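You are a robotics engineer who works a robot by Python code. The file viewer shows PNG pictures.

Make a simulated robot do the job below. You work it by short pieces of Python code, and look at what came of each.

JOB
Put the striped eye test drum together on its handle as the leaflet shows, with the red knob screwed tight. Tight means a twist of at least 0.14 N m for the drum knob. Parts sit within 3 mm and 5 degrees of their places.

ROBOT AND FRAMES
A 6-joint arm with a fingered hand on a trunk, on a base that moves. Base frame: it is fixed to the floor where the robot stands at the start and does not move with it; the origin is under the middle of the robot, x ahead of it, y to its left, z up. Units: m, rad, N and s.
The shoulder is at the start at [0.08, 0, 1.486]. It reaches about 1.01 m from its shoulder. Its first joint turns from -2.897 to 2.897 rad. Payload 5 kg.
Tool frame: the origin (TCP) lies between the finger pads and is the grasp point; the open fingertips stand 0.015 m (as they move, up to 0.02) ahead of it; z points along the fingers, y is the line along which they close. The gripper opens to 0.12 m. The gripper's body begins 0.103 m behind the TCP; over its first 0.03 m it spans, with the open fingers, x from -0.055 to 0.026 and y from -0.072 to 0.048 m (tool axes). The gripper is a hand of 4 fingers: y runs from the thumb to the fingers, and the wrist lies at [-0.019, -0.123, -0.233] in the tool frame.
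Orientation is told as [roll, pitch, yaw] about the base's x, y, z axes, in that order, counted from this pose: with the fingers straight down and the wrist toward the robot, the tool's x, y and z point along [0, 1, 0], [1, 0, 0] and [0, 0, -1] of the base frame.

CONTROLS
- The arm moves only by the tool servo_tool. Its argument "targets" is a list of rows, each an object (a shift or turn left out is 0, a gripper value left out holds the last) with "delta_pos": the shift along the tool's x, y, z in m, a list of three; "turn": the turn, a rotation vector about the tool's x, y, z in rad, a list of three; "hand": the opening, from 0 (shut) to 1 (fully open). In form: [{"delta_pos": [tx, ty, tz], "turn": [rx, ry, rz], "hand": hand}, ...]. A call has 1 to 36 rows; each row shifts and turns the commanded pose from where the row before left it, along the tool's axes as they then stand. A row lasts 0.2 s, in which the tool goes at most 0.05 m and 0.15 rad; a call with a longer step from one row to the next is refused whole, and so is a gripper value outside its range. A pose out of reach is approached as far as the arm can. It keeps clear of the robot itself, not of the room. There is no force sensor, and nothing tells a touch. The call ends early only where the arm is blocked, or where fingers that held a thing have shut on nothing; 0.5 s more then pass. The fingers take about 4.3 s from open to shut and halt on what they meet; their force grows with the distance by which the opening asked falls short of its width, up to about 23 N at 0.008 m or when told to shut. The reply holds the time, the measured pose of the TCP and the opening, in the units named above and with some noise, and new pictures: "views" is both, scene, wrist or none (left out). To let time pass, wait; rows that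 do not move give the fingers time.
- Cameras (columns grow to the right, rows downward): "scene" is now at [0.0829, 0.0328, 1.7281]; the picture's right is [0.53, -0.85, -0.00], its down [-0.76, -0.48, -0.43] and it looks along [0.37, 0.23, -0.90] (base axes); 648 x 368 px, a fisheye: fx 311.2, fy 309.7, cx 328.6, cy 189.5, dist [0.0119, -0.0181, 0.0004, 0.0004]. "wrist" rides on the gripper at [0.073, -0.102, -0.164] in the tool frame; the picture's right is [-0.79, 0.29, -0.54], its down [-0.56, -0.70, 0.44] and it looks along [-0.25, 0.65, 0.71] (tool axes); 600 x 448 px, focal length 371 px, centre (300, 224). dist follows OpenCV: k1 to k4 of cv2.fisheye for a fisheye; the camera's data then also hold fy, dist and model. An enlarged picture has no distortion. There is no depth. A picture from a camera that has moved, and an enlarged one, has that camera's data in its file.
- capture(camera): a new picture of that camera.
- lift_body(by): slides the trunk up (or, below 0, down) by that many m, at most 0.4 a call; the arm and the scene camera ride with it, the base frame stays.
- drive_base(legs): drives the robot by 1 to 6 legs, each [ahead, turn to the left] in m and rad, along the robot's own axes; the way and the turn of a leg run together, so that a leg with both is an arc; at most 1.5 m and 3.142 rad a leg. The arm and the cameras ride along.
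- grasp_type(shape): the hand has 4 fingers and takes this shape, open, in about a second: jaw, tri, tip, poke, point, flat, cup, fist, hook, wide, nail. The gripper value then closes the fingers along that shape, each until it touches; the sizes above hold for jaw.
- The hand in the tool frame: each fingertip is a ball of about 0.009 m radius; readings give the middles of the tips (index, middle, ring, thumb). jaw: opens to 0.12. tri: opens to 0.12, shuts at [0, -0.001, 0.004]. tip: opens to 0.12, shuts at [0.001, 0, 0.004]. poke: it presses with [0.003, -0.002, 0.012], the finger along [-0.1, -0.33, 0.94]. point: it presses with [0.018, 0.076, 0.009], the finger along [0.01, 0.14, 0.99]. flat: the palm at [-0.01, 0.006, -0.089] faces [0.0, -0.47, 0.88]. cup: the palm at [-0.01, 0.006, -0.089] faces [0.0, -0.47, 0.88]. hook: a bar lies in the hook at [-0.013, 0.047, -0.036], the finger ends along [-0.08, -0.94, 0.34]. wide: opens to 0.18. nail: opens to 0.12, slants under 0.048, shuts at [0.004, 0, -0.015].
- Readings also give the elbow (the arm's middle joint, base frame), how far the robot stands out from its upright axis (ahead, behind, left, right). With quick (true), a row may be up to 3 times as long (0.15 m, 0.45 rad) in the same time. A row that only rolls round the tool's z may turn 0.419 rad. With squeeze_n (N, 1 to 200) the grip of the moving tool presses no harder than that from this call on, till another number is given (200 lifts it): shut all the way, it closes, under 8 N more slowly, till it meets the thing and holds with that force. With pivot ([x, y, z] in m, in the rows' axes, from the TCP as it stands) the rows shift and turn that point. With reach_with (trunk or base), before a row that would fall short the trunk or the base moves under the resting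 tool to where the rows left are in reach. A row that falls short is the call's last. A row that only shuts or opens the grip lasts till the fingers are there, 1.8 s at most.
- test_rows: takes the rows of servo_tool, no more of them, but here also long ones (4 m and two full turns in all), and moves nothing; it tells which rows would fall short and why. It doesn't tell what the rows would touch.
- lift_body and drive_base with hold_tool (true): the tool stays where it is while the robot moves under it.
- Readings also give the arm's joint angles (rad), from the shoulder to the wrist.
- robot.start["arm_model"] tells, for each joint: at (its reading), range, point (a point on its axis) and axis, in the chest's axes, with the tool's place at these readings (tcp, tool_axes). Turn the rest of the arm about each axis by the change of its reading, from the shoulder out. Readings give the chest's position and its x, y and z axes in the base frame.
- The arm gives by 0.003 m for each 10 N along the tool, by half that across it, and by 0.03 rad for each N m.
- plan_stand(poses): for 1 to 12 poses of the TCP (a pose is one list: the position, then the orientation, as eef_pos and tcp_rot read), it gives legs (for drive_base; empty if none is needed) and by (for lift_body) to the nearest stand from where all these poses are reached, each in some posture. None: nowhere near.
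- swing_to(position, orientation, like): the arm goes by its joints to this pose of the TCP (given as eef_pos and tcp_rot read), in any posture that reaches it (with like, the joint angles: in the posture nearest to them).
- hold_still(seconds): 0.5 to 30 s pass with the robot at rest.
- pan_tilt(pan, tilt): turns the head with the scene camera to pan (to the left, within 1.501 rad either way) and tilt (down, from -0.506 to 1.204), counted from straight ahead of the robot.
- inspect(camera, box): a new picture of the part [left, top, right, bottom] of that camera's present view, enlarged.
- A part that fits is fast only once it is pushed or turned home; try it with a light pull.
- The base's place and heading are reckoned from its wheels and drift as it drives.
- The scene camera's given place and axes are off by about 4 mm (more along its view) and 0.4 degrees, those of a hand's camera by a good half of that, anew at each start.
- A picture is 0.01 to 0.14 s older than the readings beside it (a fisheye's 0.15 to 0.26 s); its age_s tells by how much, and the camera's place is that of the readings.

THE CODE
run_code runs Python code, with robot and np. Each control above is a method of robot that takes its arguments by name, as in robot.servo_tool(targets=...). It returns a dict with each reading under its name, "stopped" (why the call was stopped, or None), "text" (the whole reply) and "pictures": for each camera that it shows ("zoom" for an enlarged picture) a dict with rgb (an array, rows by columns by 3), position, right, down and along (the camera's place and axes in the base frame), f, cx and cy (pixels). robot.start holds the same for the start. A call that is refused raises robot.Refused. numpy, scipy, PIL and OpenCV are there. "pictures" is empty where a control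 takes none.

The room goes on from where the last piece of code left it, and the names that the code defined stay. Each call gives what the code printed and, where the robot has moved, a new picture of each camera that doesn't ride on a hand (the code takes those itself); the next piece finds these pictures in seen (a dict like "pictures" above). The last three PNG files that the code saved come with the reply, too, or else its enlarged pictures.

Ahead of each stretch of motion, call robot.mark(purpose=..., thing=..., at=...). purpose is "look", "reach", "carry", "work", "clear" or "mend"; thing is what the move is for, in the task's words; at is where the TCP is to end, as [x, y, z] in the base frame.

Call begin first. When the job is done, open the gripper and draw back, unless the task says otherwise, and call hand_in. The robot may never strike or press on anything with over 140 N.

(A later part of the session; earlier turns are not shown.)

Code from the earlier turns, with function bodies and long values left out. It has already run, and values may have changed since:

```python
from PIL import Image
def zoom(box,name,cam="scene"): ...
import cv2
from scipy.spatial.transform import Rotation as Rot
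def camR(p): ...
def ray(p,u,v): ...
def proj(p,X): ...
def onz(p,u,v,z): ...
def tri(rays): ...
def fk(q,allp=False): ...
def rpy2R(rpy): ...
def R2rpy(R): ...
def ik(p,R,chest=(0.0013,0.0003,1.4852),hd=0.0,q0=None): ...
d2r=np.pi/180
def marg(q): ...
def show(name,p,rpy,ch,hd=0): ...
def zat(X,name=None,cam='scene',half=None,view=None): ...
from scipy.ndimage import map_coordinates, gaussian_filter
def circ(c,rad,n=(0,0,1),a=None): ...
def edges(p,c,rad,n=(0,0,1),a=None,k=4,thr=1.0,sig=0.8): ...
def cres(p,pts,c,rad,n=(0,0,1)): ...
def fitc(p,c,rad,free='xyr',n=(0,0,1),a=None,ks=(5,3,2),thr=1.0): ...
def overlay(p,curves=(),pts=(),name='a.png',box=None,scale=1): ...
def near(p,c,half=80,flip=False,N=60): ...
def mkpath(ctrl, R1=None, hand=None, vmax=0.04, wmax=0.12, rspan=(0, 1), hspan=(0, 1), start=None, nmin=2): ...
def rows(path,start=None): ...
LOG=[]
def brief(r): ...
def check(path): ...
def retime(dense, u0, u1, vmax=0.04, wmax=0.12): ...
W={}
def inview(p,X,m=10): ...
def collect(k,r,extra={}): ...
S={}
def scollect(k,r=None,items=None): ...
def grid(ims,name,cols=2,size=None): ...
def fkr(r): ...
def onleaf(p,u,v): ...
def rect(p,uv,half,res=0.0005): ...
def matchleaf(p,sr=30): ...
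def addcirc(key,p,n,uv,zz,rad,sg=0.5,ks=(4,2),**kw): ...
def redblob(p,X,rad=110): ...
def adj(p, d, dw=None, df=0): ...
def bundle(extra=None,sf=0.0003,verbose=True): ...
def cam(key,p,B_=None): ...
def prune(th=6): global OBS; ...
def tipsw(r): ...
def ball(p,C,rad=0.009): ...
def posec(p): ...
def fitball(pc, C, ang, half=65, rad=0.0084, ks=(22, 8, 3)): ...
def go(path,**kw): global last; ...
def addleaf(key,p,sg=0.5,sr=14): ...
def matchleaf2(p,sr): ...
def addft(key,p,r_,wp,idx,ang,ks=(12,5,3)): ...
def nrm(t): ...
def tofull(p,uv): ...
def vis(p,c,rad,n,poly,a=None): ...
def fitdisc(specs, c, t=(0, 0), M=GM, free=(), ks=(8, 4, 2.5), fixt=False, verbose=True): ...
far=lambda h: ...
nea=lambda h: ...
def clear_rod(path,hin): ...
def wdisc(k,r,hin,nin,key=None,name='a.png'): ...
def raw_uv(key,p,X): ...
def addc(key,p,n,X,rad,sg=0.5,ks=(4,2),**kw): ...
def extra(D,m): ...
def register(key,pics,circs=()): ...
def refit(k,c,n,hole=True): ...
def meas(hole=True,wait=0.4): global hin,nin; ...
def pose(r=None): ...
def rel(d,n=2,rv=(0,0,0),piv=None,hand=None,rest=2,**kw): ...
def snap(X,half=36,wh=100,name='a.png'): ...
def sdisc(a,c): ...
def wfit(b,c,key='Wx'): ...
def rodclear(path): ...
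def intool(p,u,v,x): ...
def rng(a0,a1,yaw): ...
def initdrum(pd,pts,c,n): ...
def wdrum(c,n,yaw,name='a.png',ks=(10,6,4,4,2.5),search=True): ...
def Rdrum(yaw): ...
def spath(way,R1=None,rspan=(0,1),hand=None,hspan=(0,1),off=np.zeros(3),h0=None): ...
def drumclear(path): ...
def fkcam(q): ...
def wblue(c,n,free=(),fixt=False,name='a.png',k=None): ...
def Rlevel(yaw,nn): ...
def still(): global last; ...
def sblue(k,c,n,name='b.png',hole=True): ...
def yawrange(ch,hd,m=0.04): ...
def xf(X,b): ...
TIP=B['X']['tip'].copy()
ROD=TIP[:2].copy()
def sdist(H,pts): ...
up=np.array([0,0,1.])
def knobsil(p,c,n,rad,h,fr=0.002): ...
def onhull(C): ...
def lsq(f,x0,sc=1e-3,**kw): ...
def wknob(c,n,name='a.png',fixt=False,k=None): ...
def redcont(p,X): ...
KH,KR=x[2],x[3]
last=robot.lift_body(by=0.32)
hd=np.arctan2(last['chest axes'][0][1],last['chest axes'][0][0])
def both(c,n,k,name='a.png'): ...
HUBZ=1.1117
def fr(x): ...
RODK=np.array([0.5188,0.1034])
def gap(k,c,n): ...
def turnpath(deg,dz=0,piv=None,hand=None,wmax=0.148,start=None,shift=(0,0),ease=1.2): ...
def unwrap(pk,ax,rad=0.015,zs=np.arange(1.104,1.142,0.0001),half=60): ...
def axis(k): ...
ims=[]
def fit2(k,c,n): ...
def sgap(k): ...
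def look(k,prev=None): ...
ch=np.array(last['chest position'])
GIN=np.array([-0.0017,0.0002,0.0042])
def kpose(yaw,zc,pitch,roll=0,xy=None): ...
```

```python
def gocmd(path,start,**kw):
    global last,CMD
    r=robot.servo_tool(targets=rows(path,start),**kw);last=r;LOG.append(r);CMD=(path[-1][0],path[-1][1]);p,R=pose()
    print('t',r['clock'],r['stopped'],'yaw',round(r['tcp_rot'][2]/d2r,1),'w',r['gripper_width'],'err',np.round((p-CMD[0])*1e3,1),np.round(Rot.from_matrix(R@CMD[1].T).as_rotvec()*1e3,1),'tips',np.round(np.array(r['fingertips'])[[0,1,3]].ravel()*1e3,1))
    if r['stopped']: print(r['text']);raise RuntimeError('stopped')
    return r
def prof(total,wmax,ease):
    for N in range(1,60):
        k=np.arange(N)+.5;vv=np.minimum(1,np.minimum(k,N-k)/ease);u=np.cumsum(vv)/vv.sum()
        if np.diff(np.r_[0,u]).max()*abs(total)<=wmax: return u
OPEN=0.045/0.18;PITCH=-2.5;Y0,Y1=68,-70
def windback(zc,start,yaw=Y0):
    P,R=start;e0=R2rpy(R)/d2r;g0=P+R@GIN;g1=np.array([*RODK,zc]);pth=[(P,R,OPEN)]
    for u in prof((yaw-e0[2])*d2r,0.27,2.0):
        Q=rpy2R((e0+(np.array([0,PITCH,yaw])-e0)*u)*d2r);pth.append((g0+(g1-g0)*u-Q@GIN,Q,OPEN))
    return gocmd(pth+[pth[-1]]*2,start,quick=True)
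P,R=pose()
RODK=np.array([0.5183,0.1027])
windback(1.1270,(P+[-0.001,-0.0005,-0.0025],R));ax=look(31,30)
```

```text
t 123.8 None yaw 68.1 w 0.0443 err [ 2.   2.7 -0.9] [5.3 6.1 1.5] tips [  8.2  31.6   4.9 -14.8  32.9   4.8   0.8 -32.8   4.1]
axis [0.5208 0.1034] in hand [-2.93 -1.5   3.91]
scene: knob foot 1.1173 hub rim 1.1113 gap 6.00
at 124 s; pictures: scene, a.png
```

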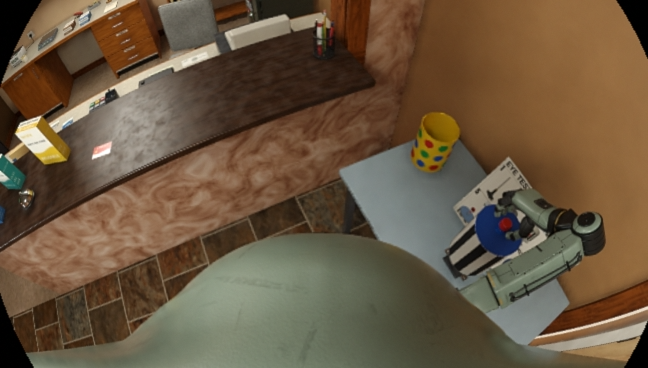

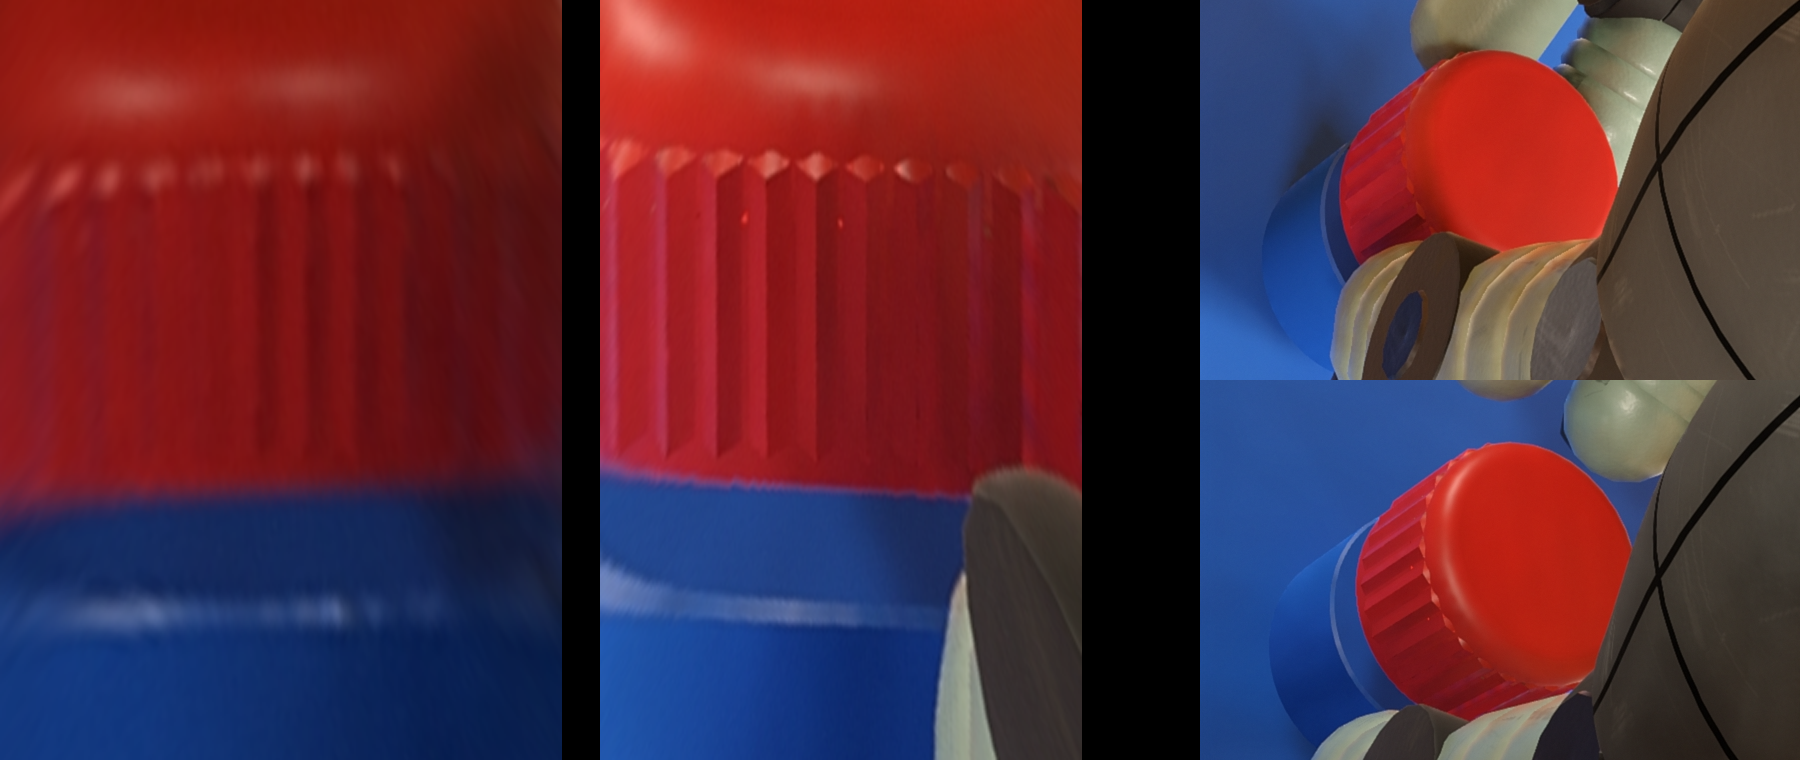

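```python
def stroke(zc,dz,corr=(0,0,0),y1=Y1,sq=15,wmax=0.148):
    # corr: shift of the commanded pose in tool axes, made while the fingers close
    P,R=CMD;start=(P-R@np.array(corr),R);y0=R2rpy(R)[2]/d2r
    pth=([(*kpose(y0,zc,PITCH),0.0)] if np.any(corr) else [])+[(*kpose(y0,zc,PITCH),0.0)]
    r=gocmd(pth,start,squeeze_n=sq)
    if not 0.014<r['gripper_width']<0.029: raise RuntimeError('grip %s'%r['gripper_width'])
    pre=robot.inspect(camera='wrist',box=[245,255,345,355])['pictures']['zoom'];W['pre']=dict(knob=pre,pk=cam('Wx',fkcam(pre)),pose=pose())
    pth=[(*kpose(y0+(y1-y0)*u,zc+dz*u,PITCH),None) for u in prof((y1-y0)*d2r,wmax,1.2)]
    return gocmd(pth+[pth[-1]],CMD)
CMD=kpose(68,1.1261,PITCH)
stroke(1.1261,-0.0008,corr=(-0.0006,-0.0022,0));ax=look(32,'pre')
```

```text
t 124.6 None yaw 68.1 w 0.0297 err [ 1.3  0.2 -1. ] [6.1 8.6 0.5] tips [  5.9  24.2   4.8 -14.5  22.6   4.6   0.  -24.1   3.4]
Traceback (most recent call last):
  File "code88", line 12, in <module>
    stroke(1.1261,-0.0008,corr=(-0.0006,-0.0022,0));ax=look(32,'pre')
    ~~~~~~^^^^^^^^^^^^^^^^^^^^^^^^^^^^^^^^^^^^^^^^^
  File "code88", line 7, in stroke
    if not 0.014<r['gripper_width']<0.029: raise RuntimeError('grip %s'%r['gripper_width'])
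                                           ^^^^^^^^^^^^^^^^^^^^^^^^^^^^^^^^^^^^^^^^^^^^^^^^
RuntimeError: grip 0.0297
at 125 s; pictures: scene
```

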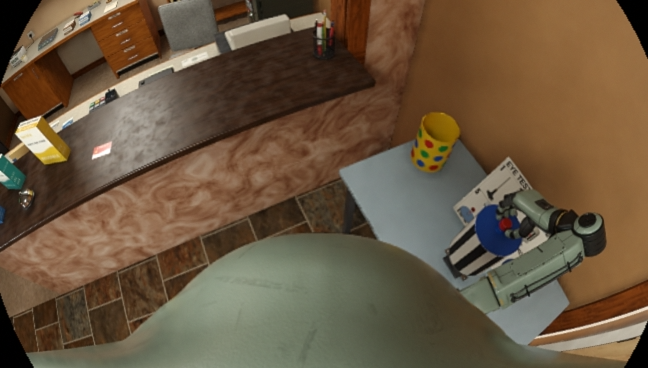

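```python
def turn(zc,dz,y1=Y1,wmax=0.148):
    y0=R2rpy(CMD[1])[2]/d2r
    pre=robot.inspect(camera='wrist',box=[245,255,345,355])['pictures']['zoom'];W['pre']=dict(knob=pre,pk=cam('Wx',fkcam(pre)),pose=pose())
    pth=[(*kpose(y0+(y1-y0)*u,zc+dz*u,PITCH),None) for u in prof((y1-y0)*d2r,wmax,1.2)]
    return gocmd(pth+[pth[-1]],CMD)
def stroke(zc,dz,corr=(0,0,0),y1=Y1,sq=15,wmax=0.148):
    P,R=CMD;start=(P-R@np.array(corr),R);y0=R2rpy(R)[2]/d2r
    pth=([(*kpose(y0,zc,PITCH),None)] if np.any(corr) else [])+[(*kpose(y0,zc,PITCH),0.0)]
    r=gocmd(pth,start,squeeze_n=sq)
    if not 0.014<r['gripper_width']<0.029: raise RuntimeError('grip %s'%r['gripper_width'])
    return turn(zc,dz,y1,wmax)
still()
if last['gripper_width']<0.027:
    turn(1.1261,-0.0006);ax=look(32,'pre')
```

```text
t 125.2 stop None pos [0.5182, 0.1006, 1.1284] rpy [ 0.52 -2.64 68.01] w 0.0228 
  q [1.258, 0.496, 0.0, 1.611, 0.749, -1.937, -1.148] chest [-0.0735, 0.0655, 1.5546] [0.5795, 0.815, 0.0004] 
  tips [[0.0079, 0.021, 0.0046], [-0.0135, 0.0199, 0.0047], [-0.0348, 0.0164, -0.0001], [0.0007, -0.0209, 0.0025]]
  fk [0.5172 0.1008 1.1296]
t 129.2 None yaw -69.8 w 0.0205 err [ 1.   0.8 -0.7] [-1.3 -0.6  4.7] tips [  8.1  20.    4.4 -13.7  18.    5.7  -0.2 -21.2   2.5]
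axis [0.5193 0.1029] in hand [-1.88  0.72  4.04]
scene: knob foot 1.1170 hub rim 1.1113 gap 5.70
at 129 s; pictures: scene, a.png
```

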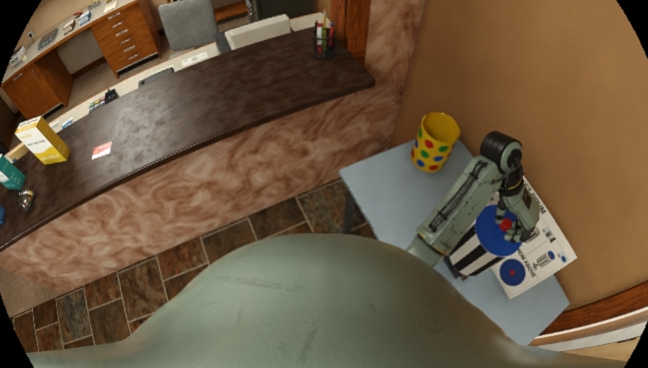

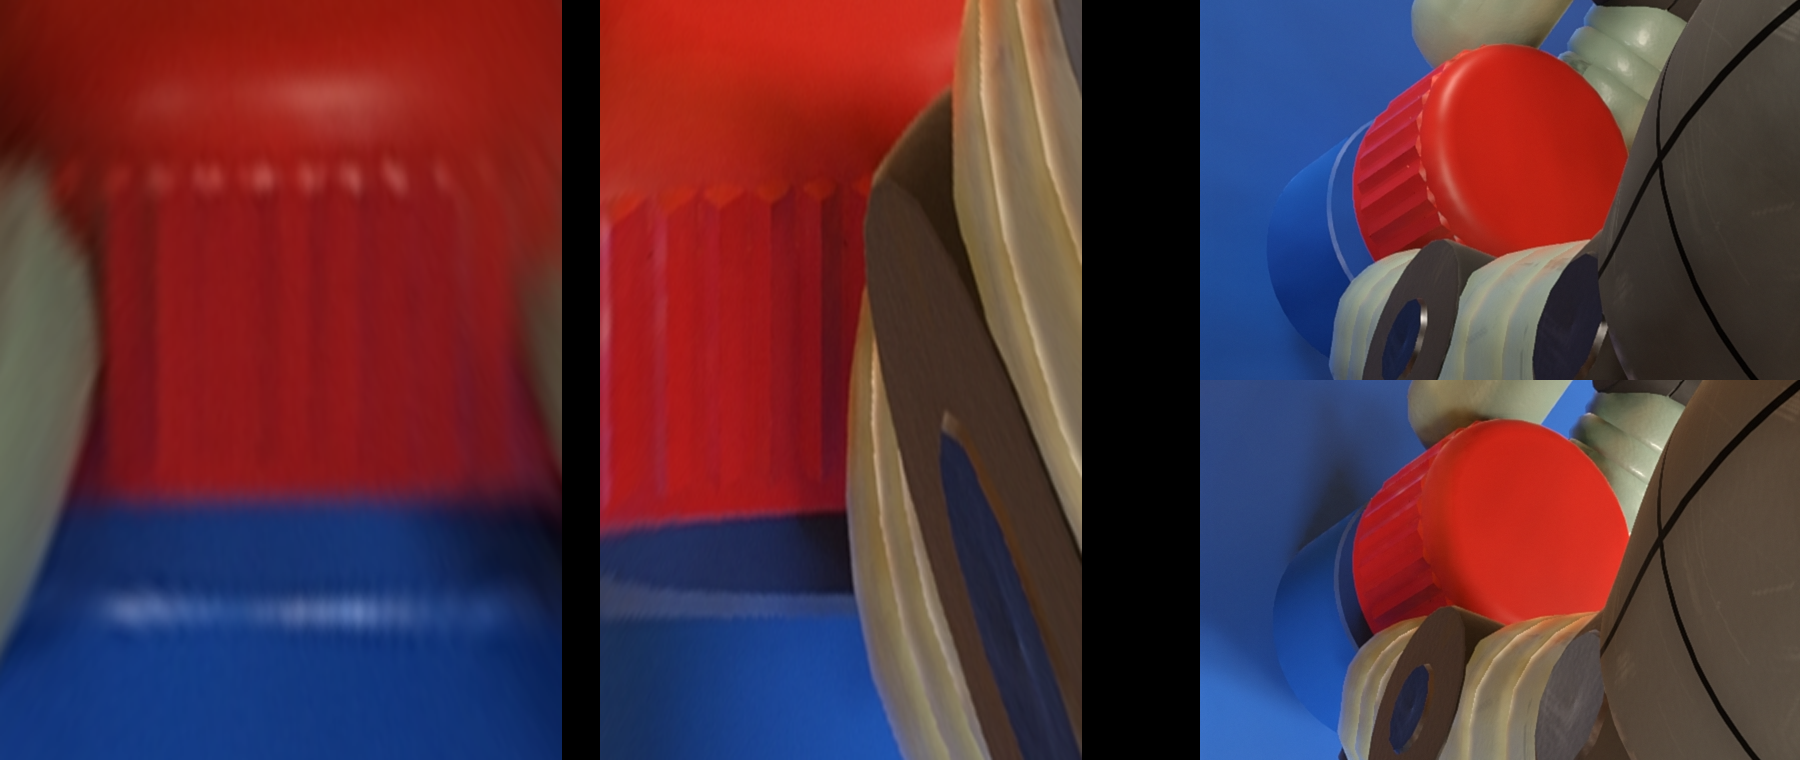

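```python
def ribs(pk,c0,N=None,lo_=-48,hi_=-2):
    C=onhull(redcont(pk,c0))
    def fr(x):
        d=sdist(knobsil(pk,np.array([x[0],x[1],c0[2]]),up,KR,KH),C);return np.where(d<0,d/(1+(d/1.5)**2)**0.45,d)
    x,s=lsq(fr,c0[:2]);a0=np.arctan2(*(pk['position'][:2]-x)[::-1]);a=a0+np.arange(lo_,hi_,0.25)*d2r
    A,Z=np.meshgrid(a,c0[2]-np.linspace(0.006,0.014,20));X=np.stack([x[0]+KR*np.cos(A),x[1]+KR*np.sin(A),Z],-1).reshape(-1,3);U=proj(pk,X)-0.5
    pr=map_coordinates(pk['rgb'][...,0].astype(float),[U[:,1],U[:,0]],order=1).reshape(A.shape).mean(0);g=-np.gradient(gaussian_filter(pr,1.5));g=np.maximum(g-np.median(g),0)**2;g=np.sqrt(g);g-=g.mean()
    if N is None: return {n_:round(abs((g*np.exp(1j*n_*a)).sum()),1) for n_ in range(26,34)}
    z_=(g*np.exp(1j*N*a)).sum();return (np.angle(z_)/N/d2r)%(360/N),abs(z_)/np.abs(g).sum(),x
print(ribs(W[31]['pk'],np.array([*RODK,1.136]),None,-52,52))
for N in(29,30):
  for k in(27,28,29,30,31,'pre',32):
    ph_,q_,x_=ribs(W[k]['pk'],np.array([*RODK,1.136 if k!=27 else 1.139]),N);yw=R2rpy(posec(W[k]['pk'])[1])[2]/d2r
    print(N,k,'yaw %.1f world phase %.1f in hand %.1f q %.2f'%(yw,ph_,(ph_-yw)%(360/N),q_))
```

```text
{26: np.float64(107.8), 27: np.float64(145.9), 28: np.float64(164.3), 29: np.float64(157.6), 30: np.float64(136.2), 31: np.float64(123.4), 32: np.float64(124.8), 33: np.float64(118.4)}
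29 27 yaw 65.8 world phase 11.2 in hand 7.4 q 0.65
29 28 yaw 65.9 world phase 11.3 in hand 7.5 q 0.64
29 29 yaw -68.3 world phase 1.6 in hand 7.9 q 0.09
29 30 yaw -68.3 world phase 0.7 in hand 7.0 q 0.24
29 31 yaw 68.1 world phase 8.3 in hand 2.2 q 0.60
29 pre yaw 68.0 world phase 8.1 in hand 2.1 q 0.61
29 32 yaw -69.7 world phase 12.0 in hand 7.2 q 0.30
30 27 yaw 65.8 world phase 5.2 in hand 11.3 q 0.65
30 28 yaw 65.9 world phase 5.2 in hand 11.4 q 0.64
30 29 yaw -68.3 world phase 6.3 in hand 2.6 q 0.07
30 30 yaw -68.3 world phase 3.6 in hand 11.9 q 0.27
30 31 yaw 68.1 world phase 2.3 in hand 6.2 q 0.62
30 pre yaw 68.0 world phase 2.2 in hand 6.1 q 0.62
30 32 yaw -69.7 world phase 2.0 in hand 11.7 q 0.34
at 129 s; pictures: none, as the robot has not moved
```

```python
def phase(k,ztop):
    ph_,q_,x_=ribs(W[k]['pk'],np.array([*RODK,ztop]),30);P,R=W[k]['pose'];yw=R2rpy(R)[2]/d2r
    print('  ',k,'yaw %.1f world phase %.1f in hand %.1f q %.2f'%(yw,ph_,(ph_-yw)%12,q_),'knob in hand',np.round(R.T@(np.array([*x_,P[2]-0.0042])-P)*1e3,1))
windback(1.1258,CMD);look(33,32);phase(33,1.1355);a33=np.array(Image.open('a.png'));Image.fromarray(a33).save('b.png')
stroke(1.1258,-0.0006);look(34,'pre');phase('pre',1.1355);phase(34,1.135)
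```

```text
t 133.2 None yaw 68.1 w 0.046 err [ 0.3 -1.4  0.2] [-1.6  6.5  3.5] tips [  7.4  31.2   3.8 -15.5  31.7   5.1  -0.1 -32.9   3.2]
axis [0.5193 0.1027] in hand [-1.83  1.72  4.06]
scene: knob foot 1.1168 hub rim 1.1113 gap 5.50
   33 yaw 68.2 world phase 11.8 in hand 3.7 q 0.65 knob in hand [-1.9  2.   4.3]
t 135.6 None yaw 68.0 w 0.0233 err [ 0.8 -1.6 -0.4] [-0.   8.1  0.6] tips [  8.1  22.1   4.  -14.3  19.7   2.6   0.6 -19.4   3.1]
t 139.6 None yaw -69.9 w 0.0222 err [0.8 1.5 1.1] [-1.7  1.5  1.9] tips [  8.4  20.3   4.  -13.7  18.4   3.6   0.5 -20.2   3.1]
axis [0.5202 0.1021] in hand [-1.4   2.61  4.12]
scene: knob foot 1.1162 hub rim 1.1111 gap 5.10
   pre yaw 68.0 world phase 0.2 in hand 4.1 q 0.65 knob in hand [-1.4  2.4  4.3]
   34 yaw -69.9 world phase 5.7 in hand 3.6 q 0.28 knob in hand [-1.2  2.4  4.3]
at 140 s; pictures: scene, b.png, a.png
```

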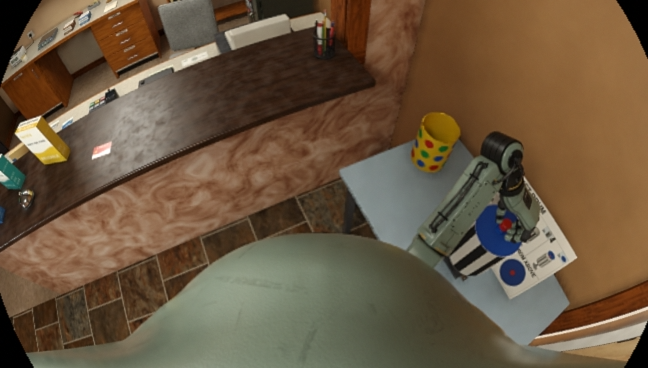

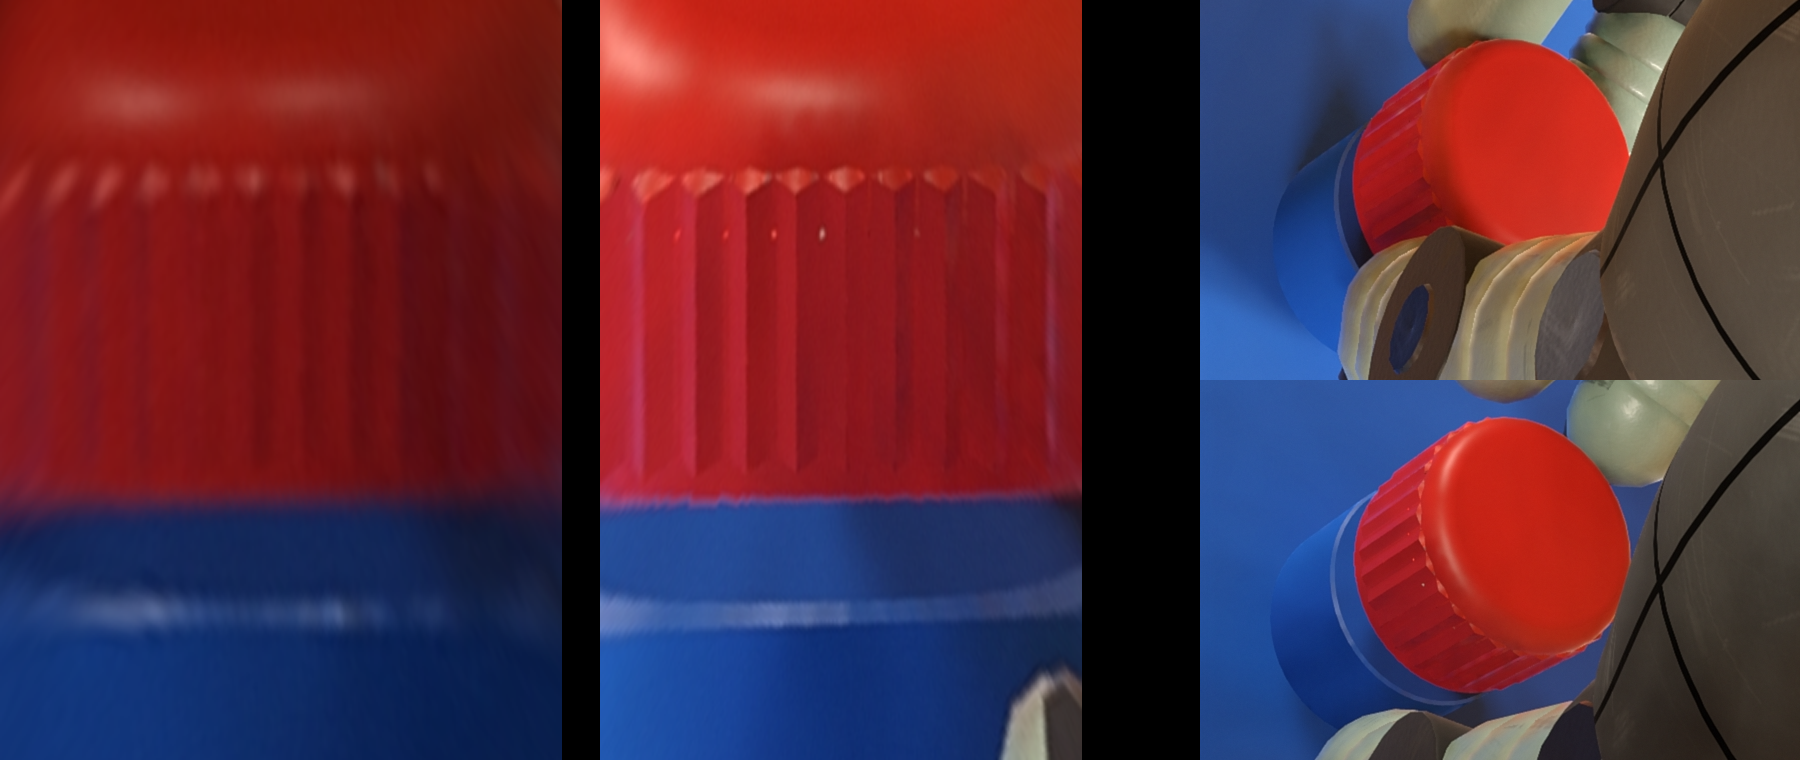

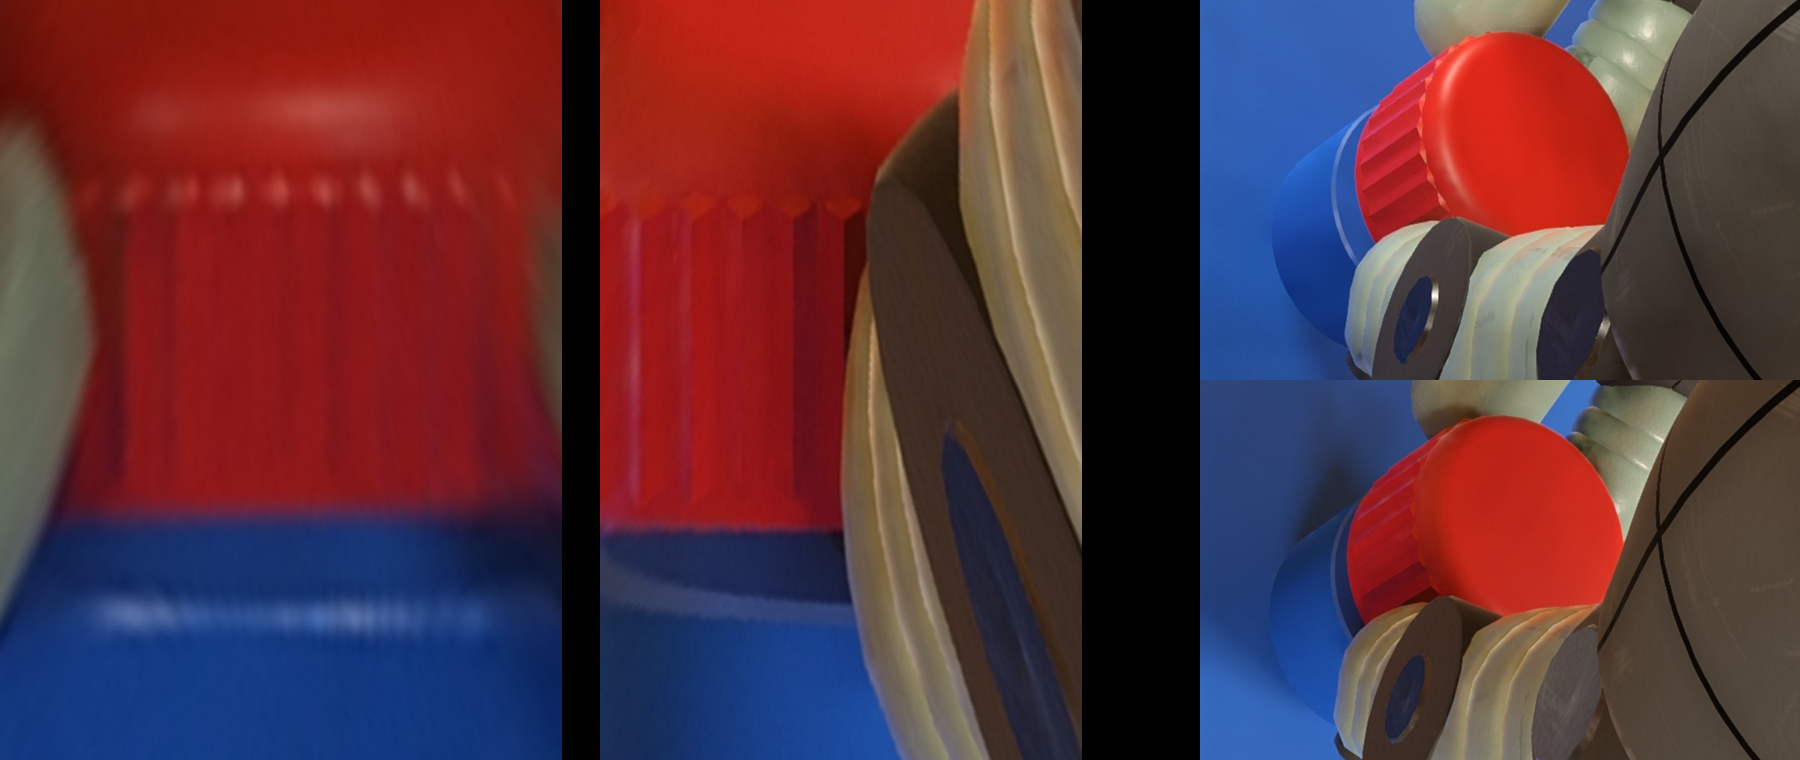

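```python
def sfoot(k):
    sk=cam('Sx',S[k]['knob']);U=unwrap(sk,[0.519,0.1030],half=70);pr=U[:,110:171].astype(float).mean(1);zs=np.arange(1.104,1.142,0.0001)[::-1]
    d=pr[:,0]-pr[:,2];i=np.where((d[:-1]>0)&(d[1:]<=0))[0];return zs[i[-1]]
def phase(k,ztop):
    ph_,q_,x_=ribs(W[k]['pk'],np.array([*RODK,ztop]),30);P,R=W[k]['pose'];yw=R2rpy(R)[2]/d2r;ih=R.T@(np.array([*x_,P[2]-0.0042])-P)
    print('  ',k,'yaw %.1f world phase %.1f in hand %.1f q %.2f'%(yw,ph_,(ph_-yw)%12,q_),'knob in hand',np.round(ih*1e3,1));return (ph_-yw)%12,ih
K=[34];foot=1.1163
def cycle(sq=15):
    global foot
    zc=foot+0.0095
    windback(zc,CMD);K[0]+=1;look(K[0]);_,ih=phase(K[0],foot+KH);f0=sfoot(K[0])
    e=np.array([*(ih[:2]-[-0.0016,0.0008]),0]);corr=np.clip(0.8*e,-0.003,0.003) if np.linalg.norm(e)>0.0012 else np.zeros(3)
    stroke(zc,-0.0005,corr=corr,sq=sq);K[0]+=1;look(K[0],'pre');p0,_=phase('pre',foot+KH);p1,_=phase(K[0],foot+KH-0.0005)
    slip=(p1-p0+3)%12-3;f1=sfoot(K[0]);print('== slip %.1f foot %.4f -> %.4f'%(slip,f0,f1));foot=0.5*(f1+f0-0.0005);return slip,f0-f1
for i in range(4):
    slip,d_=cycle()
    if abs(slip)>2.8 or d_<0.00015: break
```

```text
t 143.6 None yaw 68.0 w 0.047 err [-0.7 -1.5  1.5] [ 2.6  3.5 -0.3] tips [  8.5  31.5   4.7 -13.8  31.8   4.3  -0.7 -33.2   2.9]
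axis [0.5179 0.1036] in hand [-1.12  2.5   4.11]
scene: knob foot 1.1165 hub rim 1.1114 gap 5.10
   35 yaw 68.0 world phase 4.5 in hand 8.5 q 0.60 knob in hand [-1.4  2.6  4.3]
t 145.9 None yaw 67.9 w 0.023 err [ 0.1 -0.2  1.5] [ 3.1  2.6 -0.2] tips [  8.4  20.1   3.4 -15.3  18.4   4.8   0.3 -22.1   3. ]
t 149.9 None yaw -70.0 w 0.0216 err [ 2.  -0.4  1.9] [1.4 1.3 0.8] tips [  8.6  19.5   5.  -13.5  18.1   4.5  -0.1 -21.1   2.7]
axis [0.5196 0.1004] in hand [-3.08  1.77  4.08]
scene: knob foot 1.1161 hub rim 1.1115 gap 4.60
   pre yaw 68.0 world phase 5.2 in hand 9.2 q 0.63 knob in hand [-2.5  1.5  4.3]
   36 yaw -70.0 world phase 6.9 in hand 4.8 q 0.22 knob in hand [-1.7  1.2  4.3]
== slip 7.6 foot 1.1165 -> 1.1161
at 150 s; pictures: scene, a.png
```

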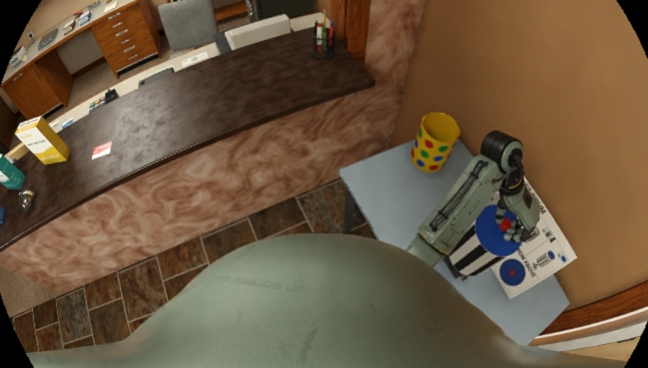

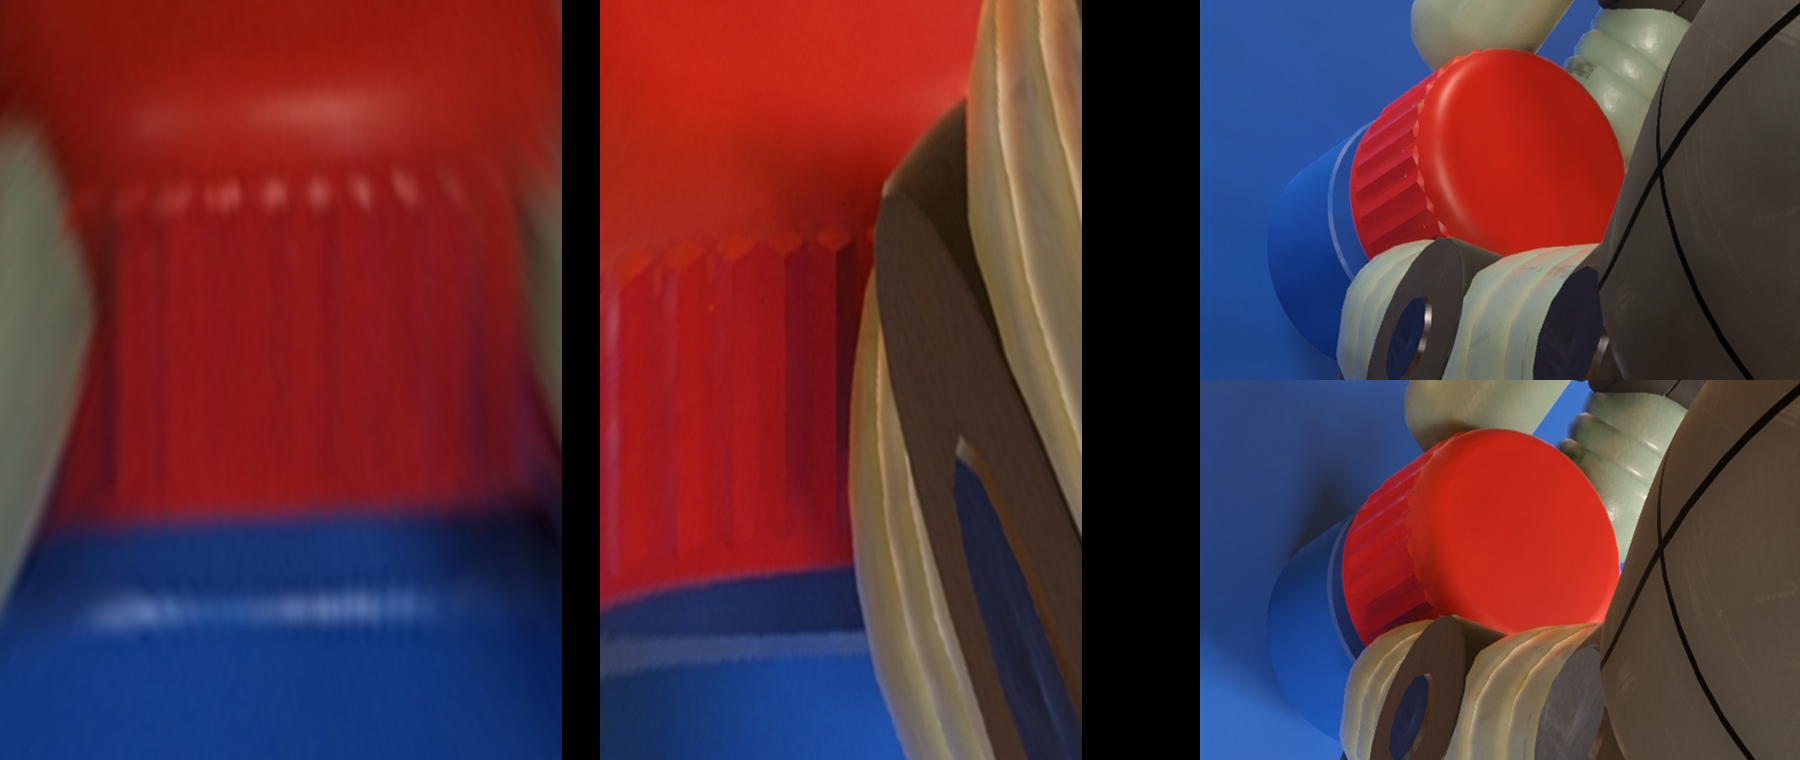

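```python
for i in range(3):
    slip,d_=cycle()
    t_=np.array(last['fingertips'])
    if d_<0.00015 or t_[0,0]-t_[3,0]>0.011: break
```

```text
t 154.0 None yaw 68.2 w 0.0446 err [-1.1 -1.1  3.1] [1.9 5.8 4. ] tips [  8.4  31.3   4.4 -14.   30.8   4.6   0.4 -32.6   2.7]
axis [0.5188 0.1044] in hand [-2.21  3.39  4.14]
scene: knob foot 1.1160 hub rim 1.1114 gap 4.60
   37 yaw 68.2 world phase 4.4 in hand 8.1 q 0.60 knob in hand [-3.   3.2  4.3]
t 156.0 None yaw 68.0 w 0.0205 err [-0.   0.6  1.7] [2.2 8.5 2.9] tips [  7.7  18.    4.7 -15.2  17.8   5.4  -0.4 -21.5   3.5]
t 160.0 None yaw -69.8 w 0.0198 err [ 1.5 -0.7  0.9] [-3.6  3.3  6.6] tips [  7.7  18.    4.7 -13.6  17.1   5.4  -0.4 -21.5   3.5]
axis [0.5193 0.1027] in hand [-1.93 -0.7   3.98]
scene: knob foot 1.1156 hub rim 1.1114 gap 4.20
   pre yaw 68.1 world phase 5.0 in hand 8.8 q 0.62 knob in hand [-1.7  0.   4.2]
   38 yaw -69.6 world phase 1.1 in hand 10.7 q 0.24 knob in hand [-1.4 -0.8  4.2]
== slip 1.9 foot 1.1160 -> 1.1156
t 164.0 None yaw 68.4 w 0.0451 err [ 1.1 -0.1  3. ] [3.7 6.5 5.9] tips [  8.2  31.3   4.5 -13.6  31.1   4.2   0.  -33.    3.2]
axis [0.5194 0.1037] in hand [-1.35  1.18  4.05]
scene: knob foot 1.1155 hub rim 1.1114 gap 4.10
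   39 yaw 68.3 world phase 11.2 in hand 2.8 q 0.65 knob in hand [-1.9  1.   4.2]
t 165.8 None yaw 68.2 w 0.0226 err [ 1.  -0.3  2.9] [3.3 8.  3.8] tips [  8.3  19.8   4.8 -14.4  19.6   5.   -0.3 -21.7   3.6]
t 169.9 None yaw -69.8 w 0.0214 err [ 1.6 -0.8  1.8] [-7.1  2.7  2.1] tips [  7.9  20.7   4.1 -14.7  18.5   5.1  -0.2 -21.4   2.9]
axis [0.5194 0.101 ] in hand [-2.46  0.92  4.06]
scene: knob foot 1.1151 hub rim 1.1114 gap 3.70
   pre yaw 68.2 world phase 12.0 in hand 3.8 q 0.65 knob in hand [-1.9  1.8  4.3]
   40 yaw -69.9 world phase 1.1 in hand 11.0 q 0.21 knob in hand [-1.8  0.4  4.2]
== slip 7.2 foot 1.1155 -> 1.1151
t 173.8 None yaw 68.4 w 0.0441 err [-0.4 -2.5  2.5] [1.1 4.2 7.1] tips [  8.5  31.    4.5 -14.8  30.5   4.8   0.5 -33.3   2.9]
axis [0.5177 0.101 ] in hand [-1.19  0.82  4.03]
scene: knob foot 1.1148 hub rim 1.1111 gap 3.70
   41 yaw 68.4 world phase 11.4 in hand 3.0 q 0.66 knob in hand [-1.2  0.9  4.2]
t 175.5 None yaw 68.2 w 0.0215 err [ 0.8 -2.3  1.9] [2.1 3.2 4.8] tips [  8.7  20.1   5.3 -14.4  19.4   4.5  -0.2 -21.3   2.7]
t 179.5 None yaw -69.7 w 0.0204 err [ 1.4 -1.5  3.2] [-4.3 -3.   6.3] tips [  7.1  17.7   5.3 -15.5  16.5   3.5  -0.1 -21.4   3.3]
axis [0.5197 0.1009] in hand [-1.74  0.45  4.02]
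scene: knob foot 1.1146 hub rim 1.1114 gap 3.20
   pre yaw 68.3 world phase 11.5 in hand 3.3 q 0.66 knob in hand [-1.3  0.6  4.2]
   42 yaw -69.6 world phase 9.7 in hand 7.4 q 0.17 knob in hand [-1.8  0.2  4.2]
== slip 4.1 foot 1.1148 -> 1.1146
at 180 s; pictures: scene, a.png
```

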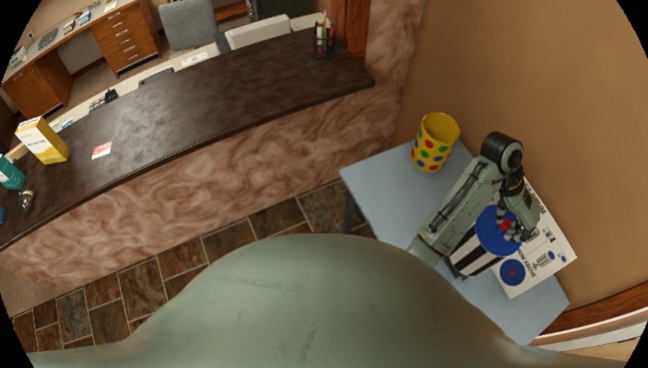

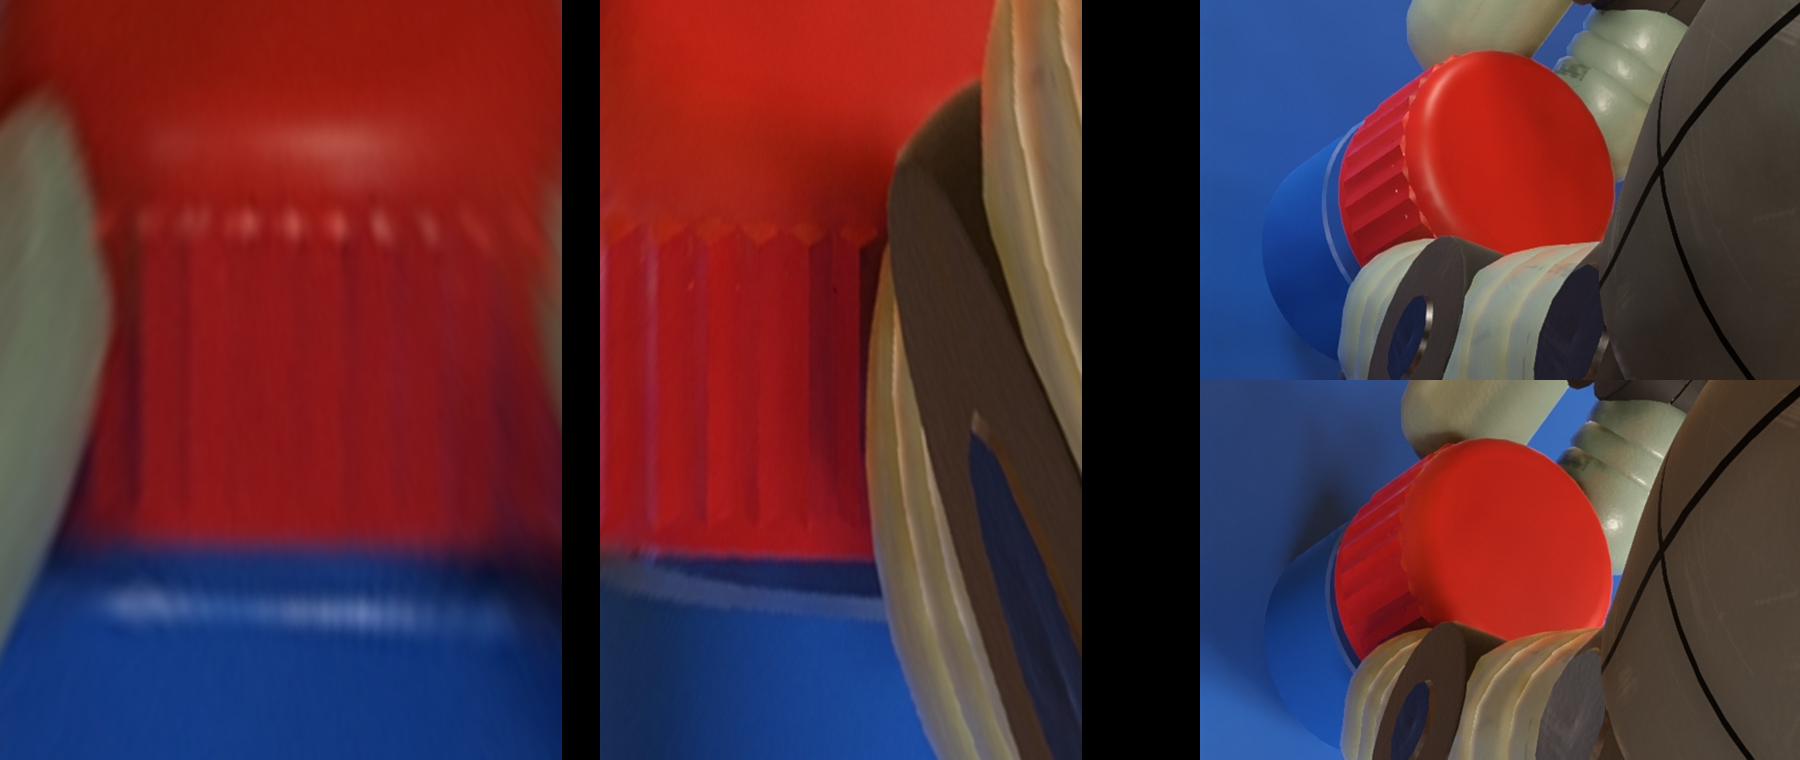

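```python
def regrip():
    global foot,CMD
    zc=foot+0.0095;P,R=CMD;ez=pose()[0][2]-P[2];CMD=(P+[0,0,0.7*ez],R)
    windback(zc,CMD);K[0]+=1;look(K[0]);_,ih=phase(K[0],foot+KH);f0=sfoot(K[0])
    e=np.array([*(ih[:2]-[-0.0016,0.0008]),0]);corr=np.clip(0.7*e,-0.003,0.003) if np.linalg.norm(e)>0.0013 else np.zeros(3)
    return zc,f0,corr
def cycle(sq=15):
    global foot
    zc,f0,corr=regrip()
    stroke(zc,-0.0005,corr=corr,sq=sq);K[0]+=1;look(K[0],'pre');p0,_=phase('pre',foot+KH);p1,_=phase(K[0],foot+KH-0.0005)
    slip=(p1-p0+3)%12-3;f1=sfoot(K[0]);print('== slip %.1f foot %.4f -> %.4f'%(slip,f0,f1));foot=0.5*(f1+f0-0.0005);return slip,f0-f1
for i in range(3):
    slip,d_=cycle()
    t_=np.array(last['fingertips'])
    if d_<0.00015 or t_[0,0]-t_[3,0]>0.011: break
```

```text
t 183.7 None yaw 68.2 w 0.0439 err [ 0.7 -1.8  1.7] [1.5 8.8 6.5] tips [  8.9  31.3   5.4 -15.5  31.4   4.9  -0.4 -33.1   4.1]
axis [0.5193 0.1032] in hand [-1.18  2.46  4.1 ]
scene: knob foot 1.1145 hub rim 1.1113 gap 3.20
   43 yaw 68.3 world phase 7.0 in hand 10.6 q 0.64 knob in hand [-1.5  2.5  4.3]
t 185.5 None yaw 68.1 w 0.0202 err [ 0.5 -0.6  1.3] [2.5 9.6 3.3] tips [  7.6  20.5   5.5 -15.5  19.1   5.    0.8 -21.2   3.3]
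t 189.5 None yaw -69.8 w 0.0198 err [ 1.6 -1.   1.7] [-4.   5.2  4.1] tips [  9.1  19.6   4.8 -13.1  17.6   3.3   0.9 -22.1   2.8]
axis [0.5202 0.1019] in hand [-1.39  0.12  4.02]
scene: knob foot 1.1142 hub rim 1.1114 gap 2.80
   pre yaw 68.2 world phase 8.5 in hand 0.3 q 0.65 knob in hand [-2.   1.1  4.2]
   44 yaw -69.8 world phase 7.7 in hand 5.5 q 0.15 knob in hand [-1.3  0.5  4.2]
== slip 5.1 foot 1.1145 -> 1.1142
t 193.5 None yaw 68.5 w 0.0463 err [ 1.2 -2.5  1. ] [1.9 8.2 5.6] tips [  7.7  31.9   4.5 -14.2  30.8   5.3   0.4 -33.    3.3]
axis [0.52   0.1023] in hand [-1.44  2.34  4.09]
scene: knob foot 1.1141 hub rim 1.1113 gap 2.80
   45 yaw 68.3 world phase 6.1 in hand 9.8 q 0.63 knob in hand [-1.7  2.4  4.3]
t 195.5 None yaw 68.3 w 0.0235 err [ 1.3 -0.6 -0.1] [3.2 9.9 5.9] tips [  7.7  19.4   4.  -13.3  19.2   5.7   1.2 -20.9   2.7]
t 199.8 None yaw -69.9 w 0.0193 err [ 0.4 -0.1  1.4] [-2.9  8.8  1.3] tips [  7.8  19.9   4.4 -16.1  17.5   4.6   0.9 -20.5   3.6]
axis [0.5189 0.1021] in hand [-1.67  0.75  4.05]
scene: knob foot 1.1141 hub rim 1.1118 gap 2.30
   pre yaw 68.3 world phase 6.6 in hand 10.2 q 0.63 knob in hand [-1.1  0.9  4.2]
   46 yaw -69.9 world phase 0.9 in hand 10.8 q 0.35 knob in hand [-1.4  0.7  4.2]
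== slip 0.5 foot 1.1141 -> 1.1141
at 200 s; pictures: scene, a.png
```

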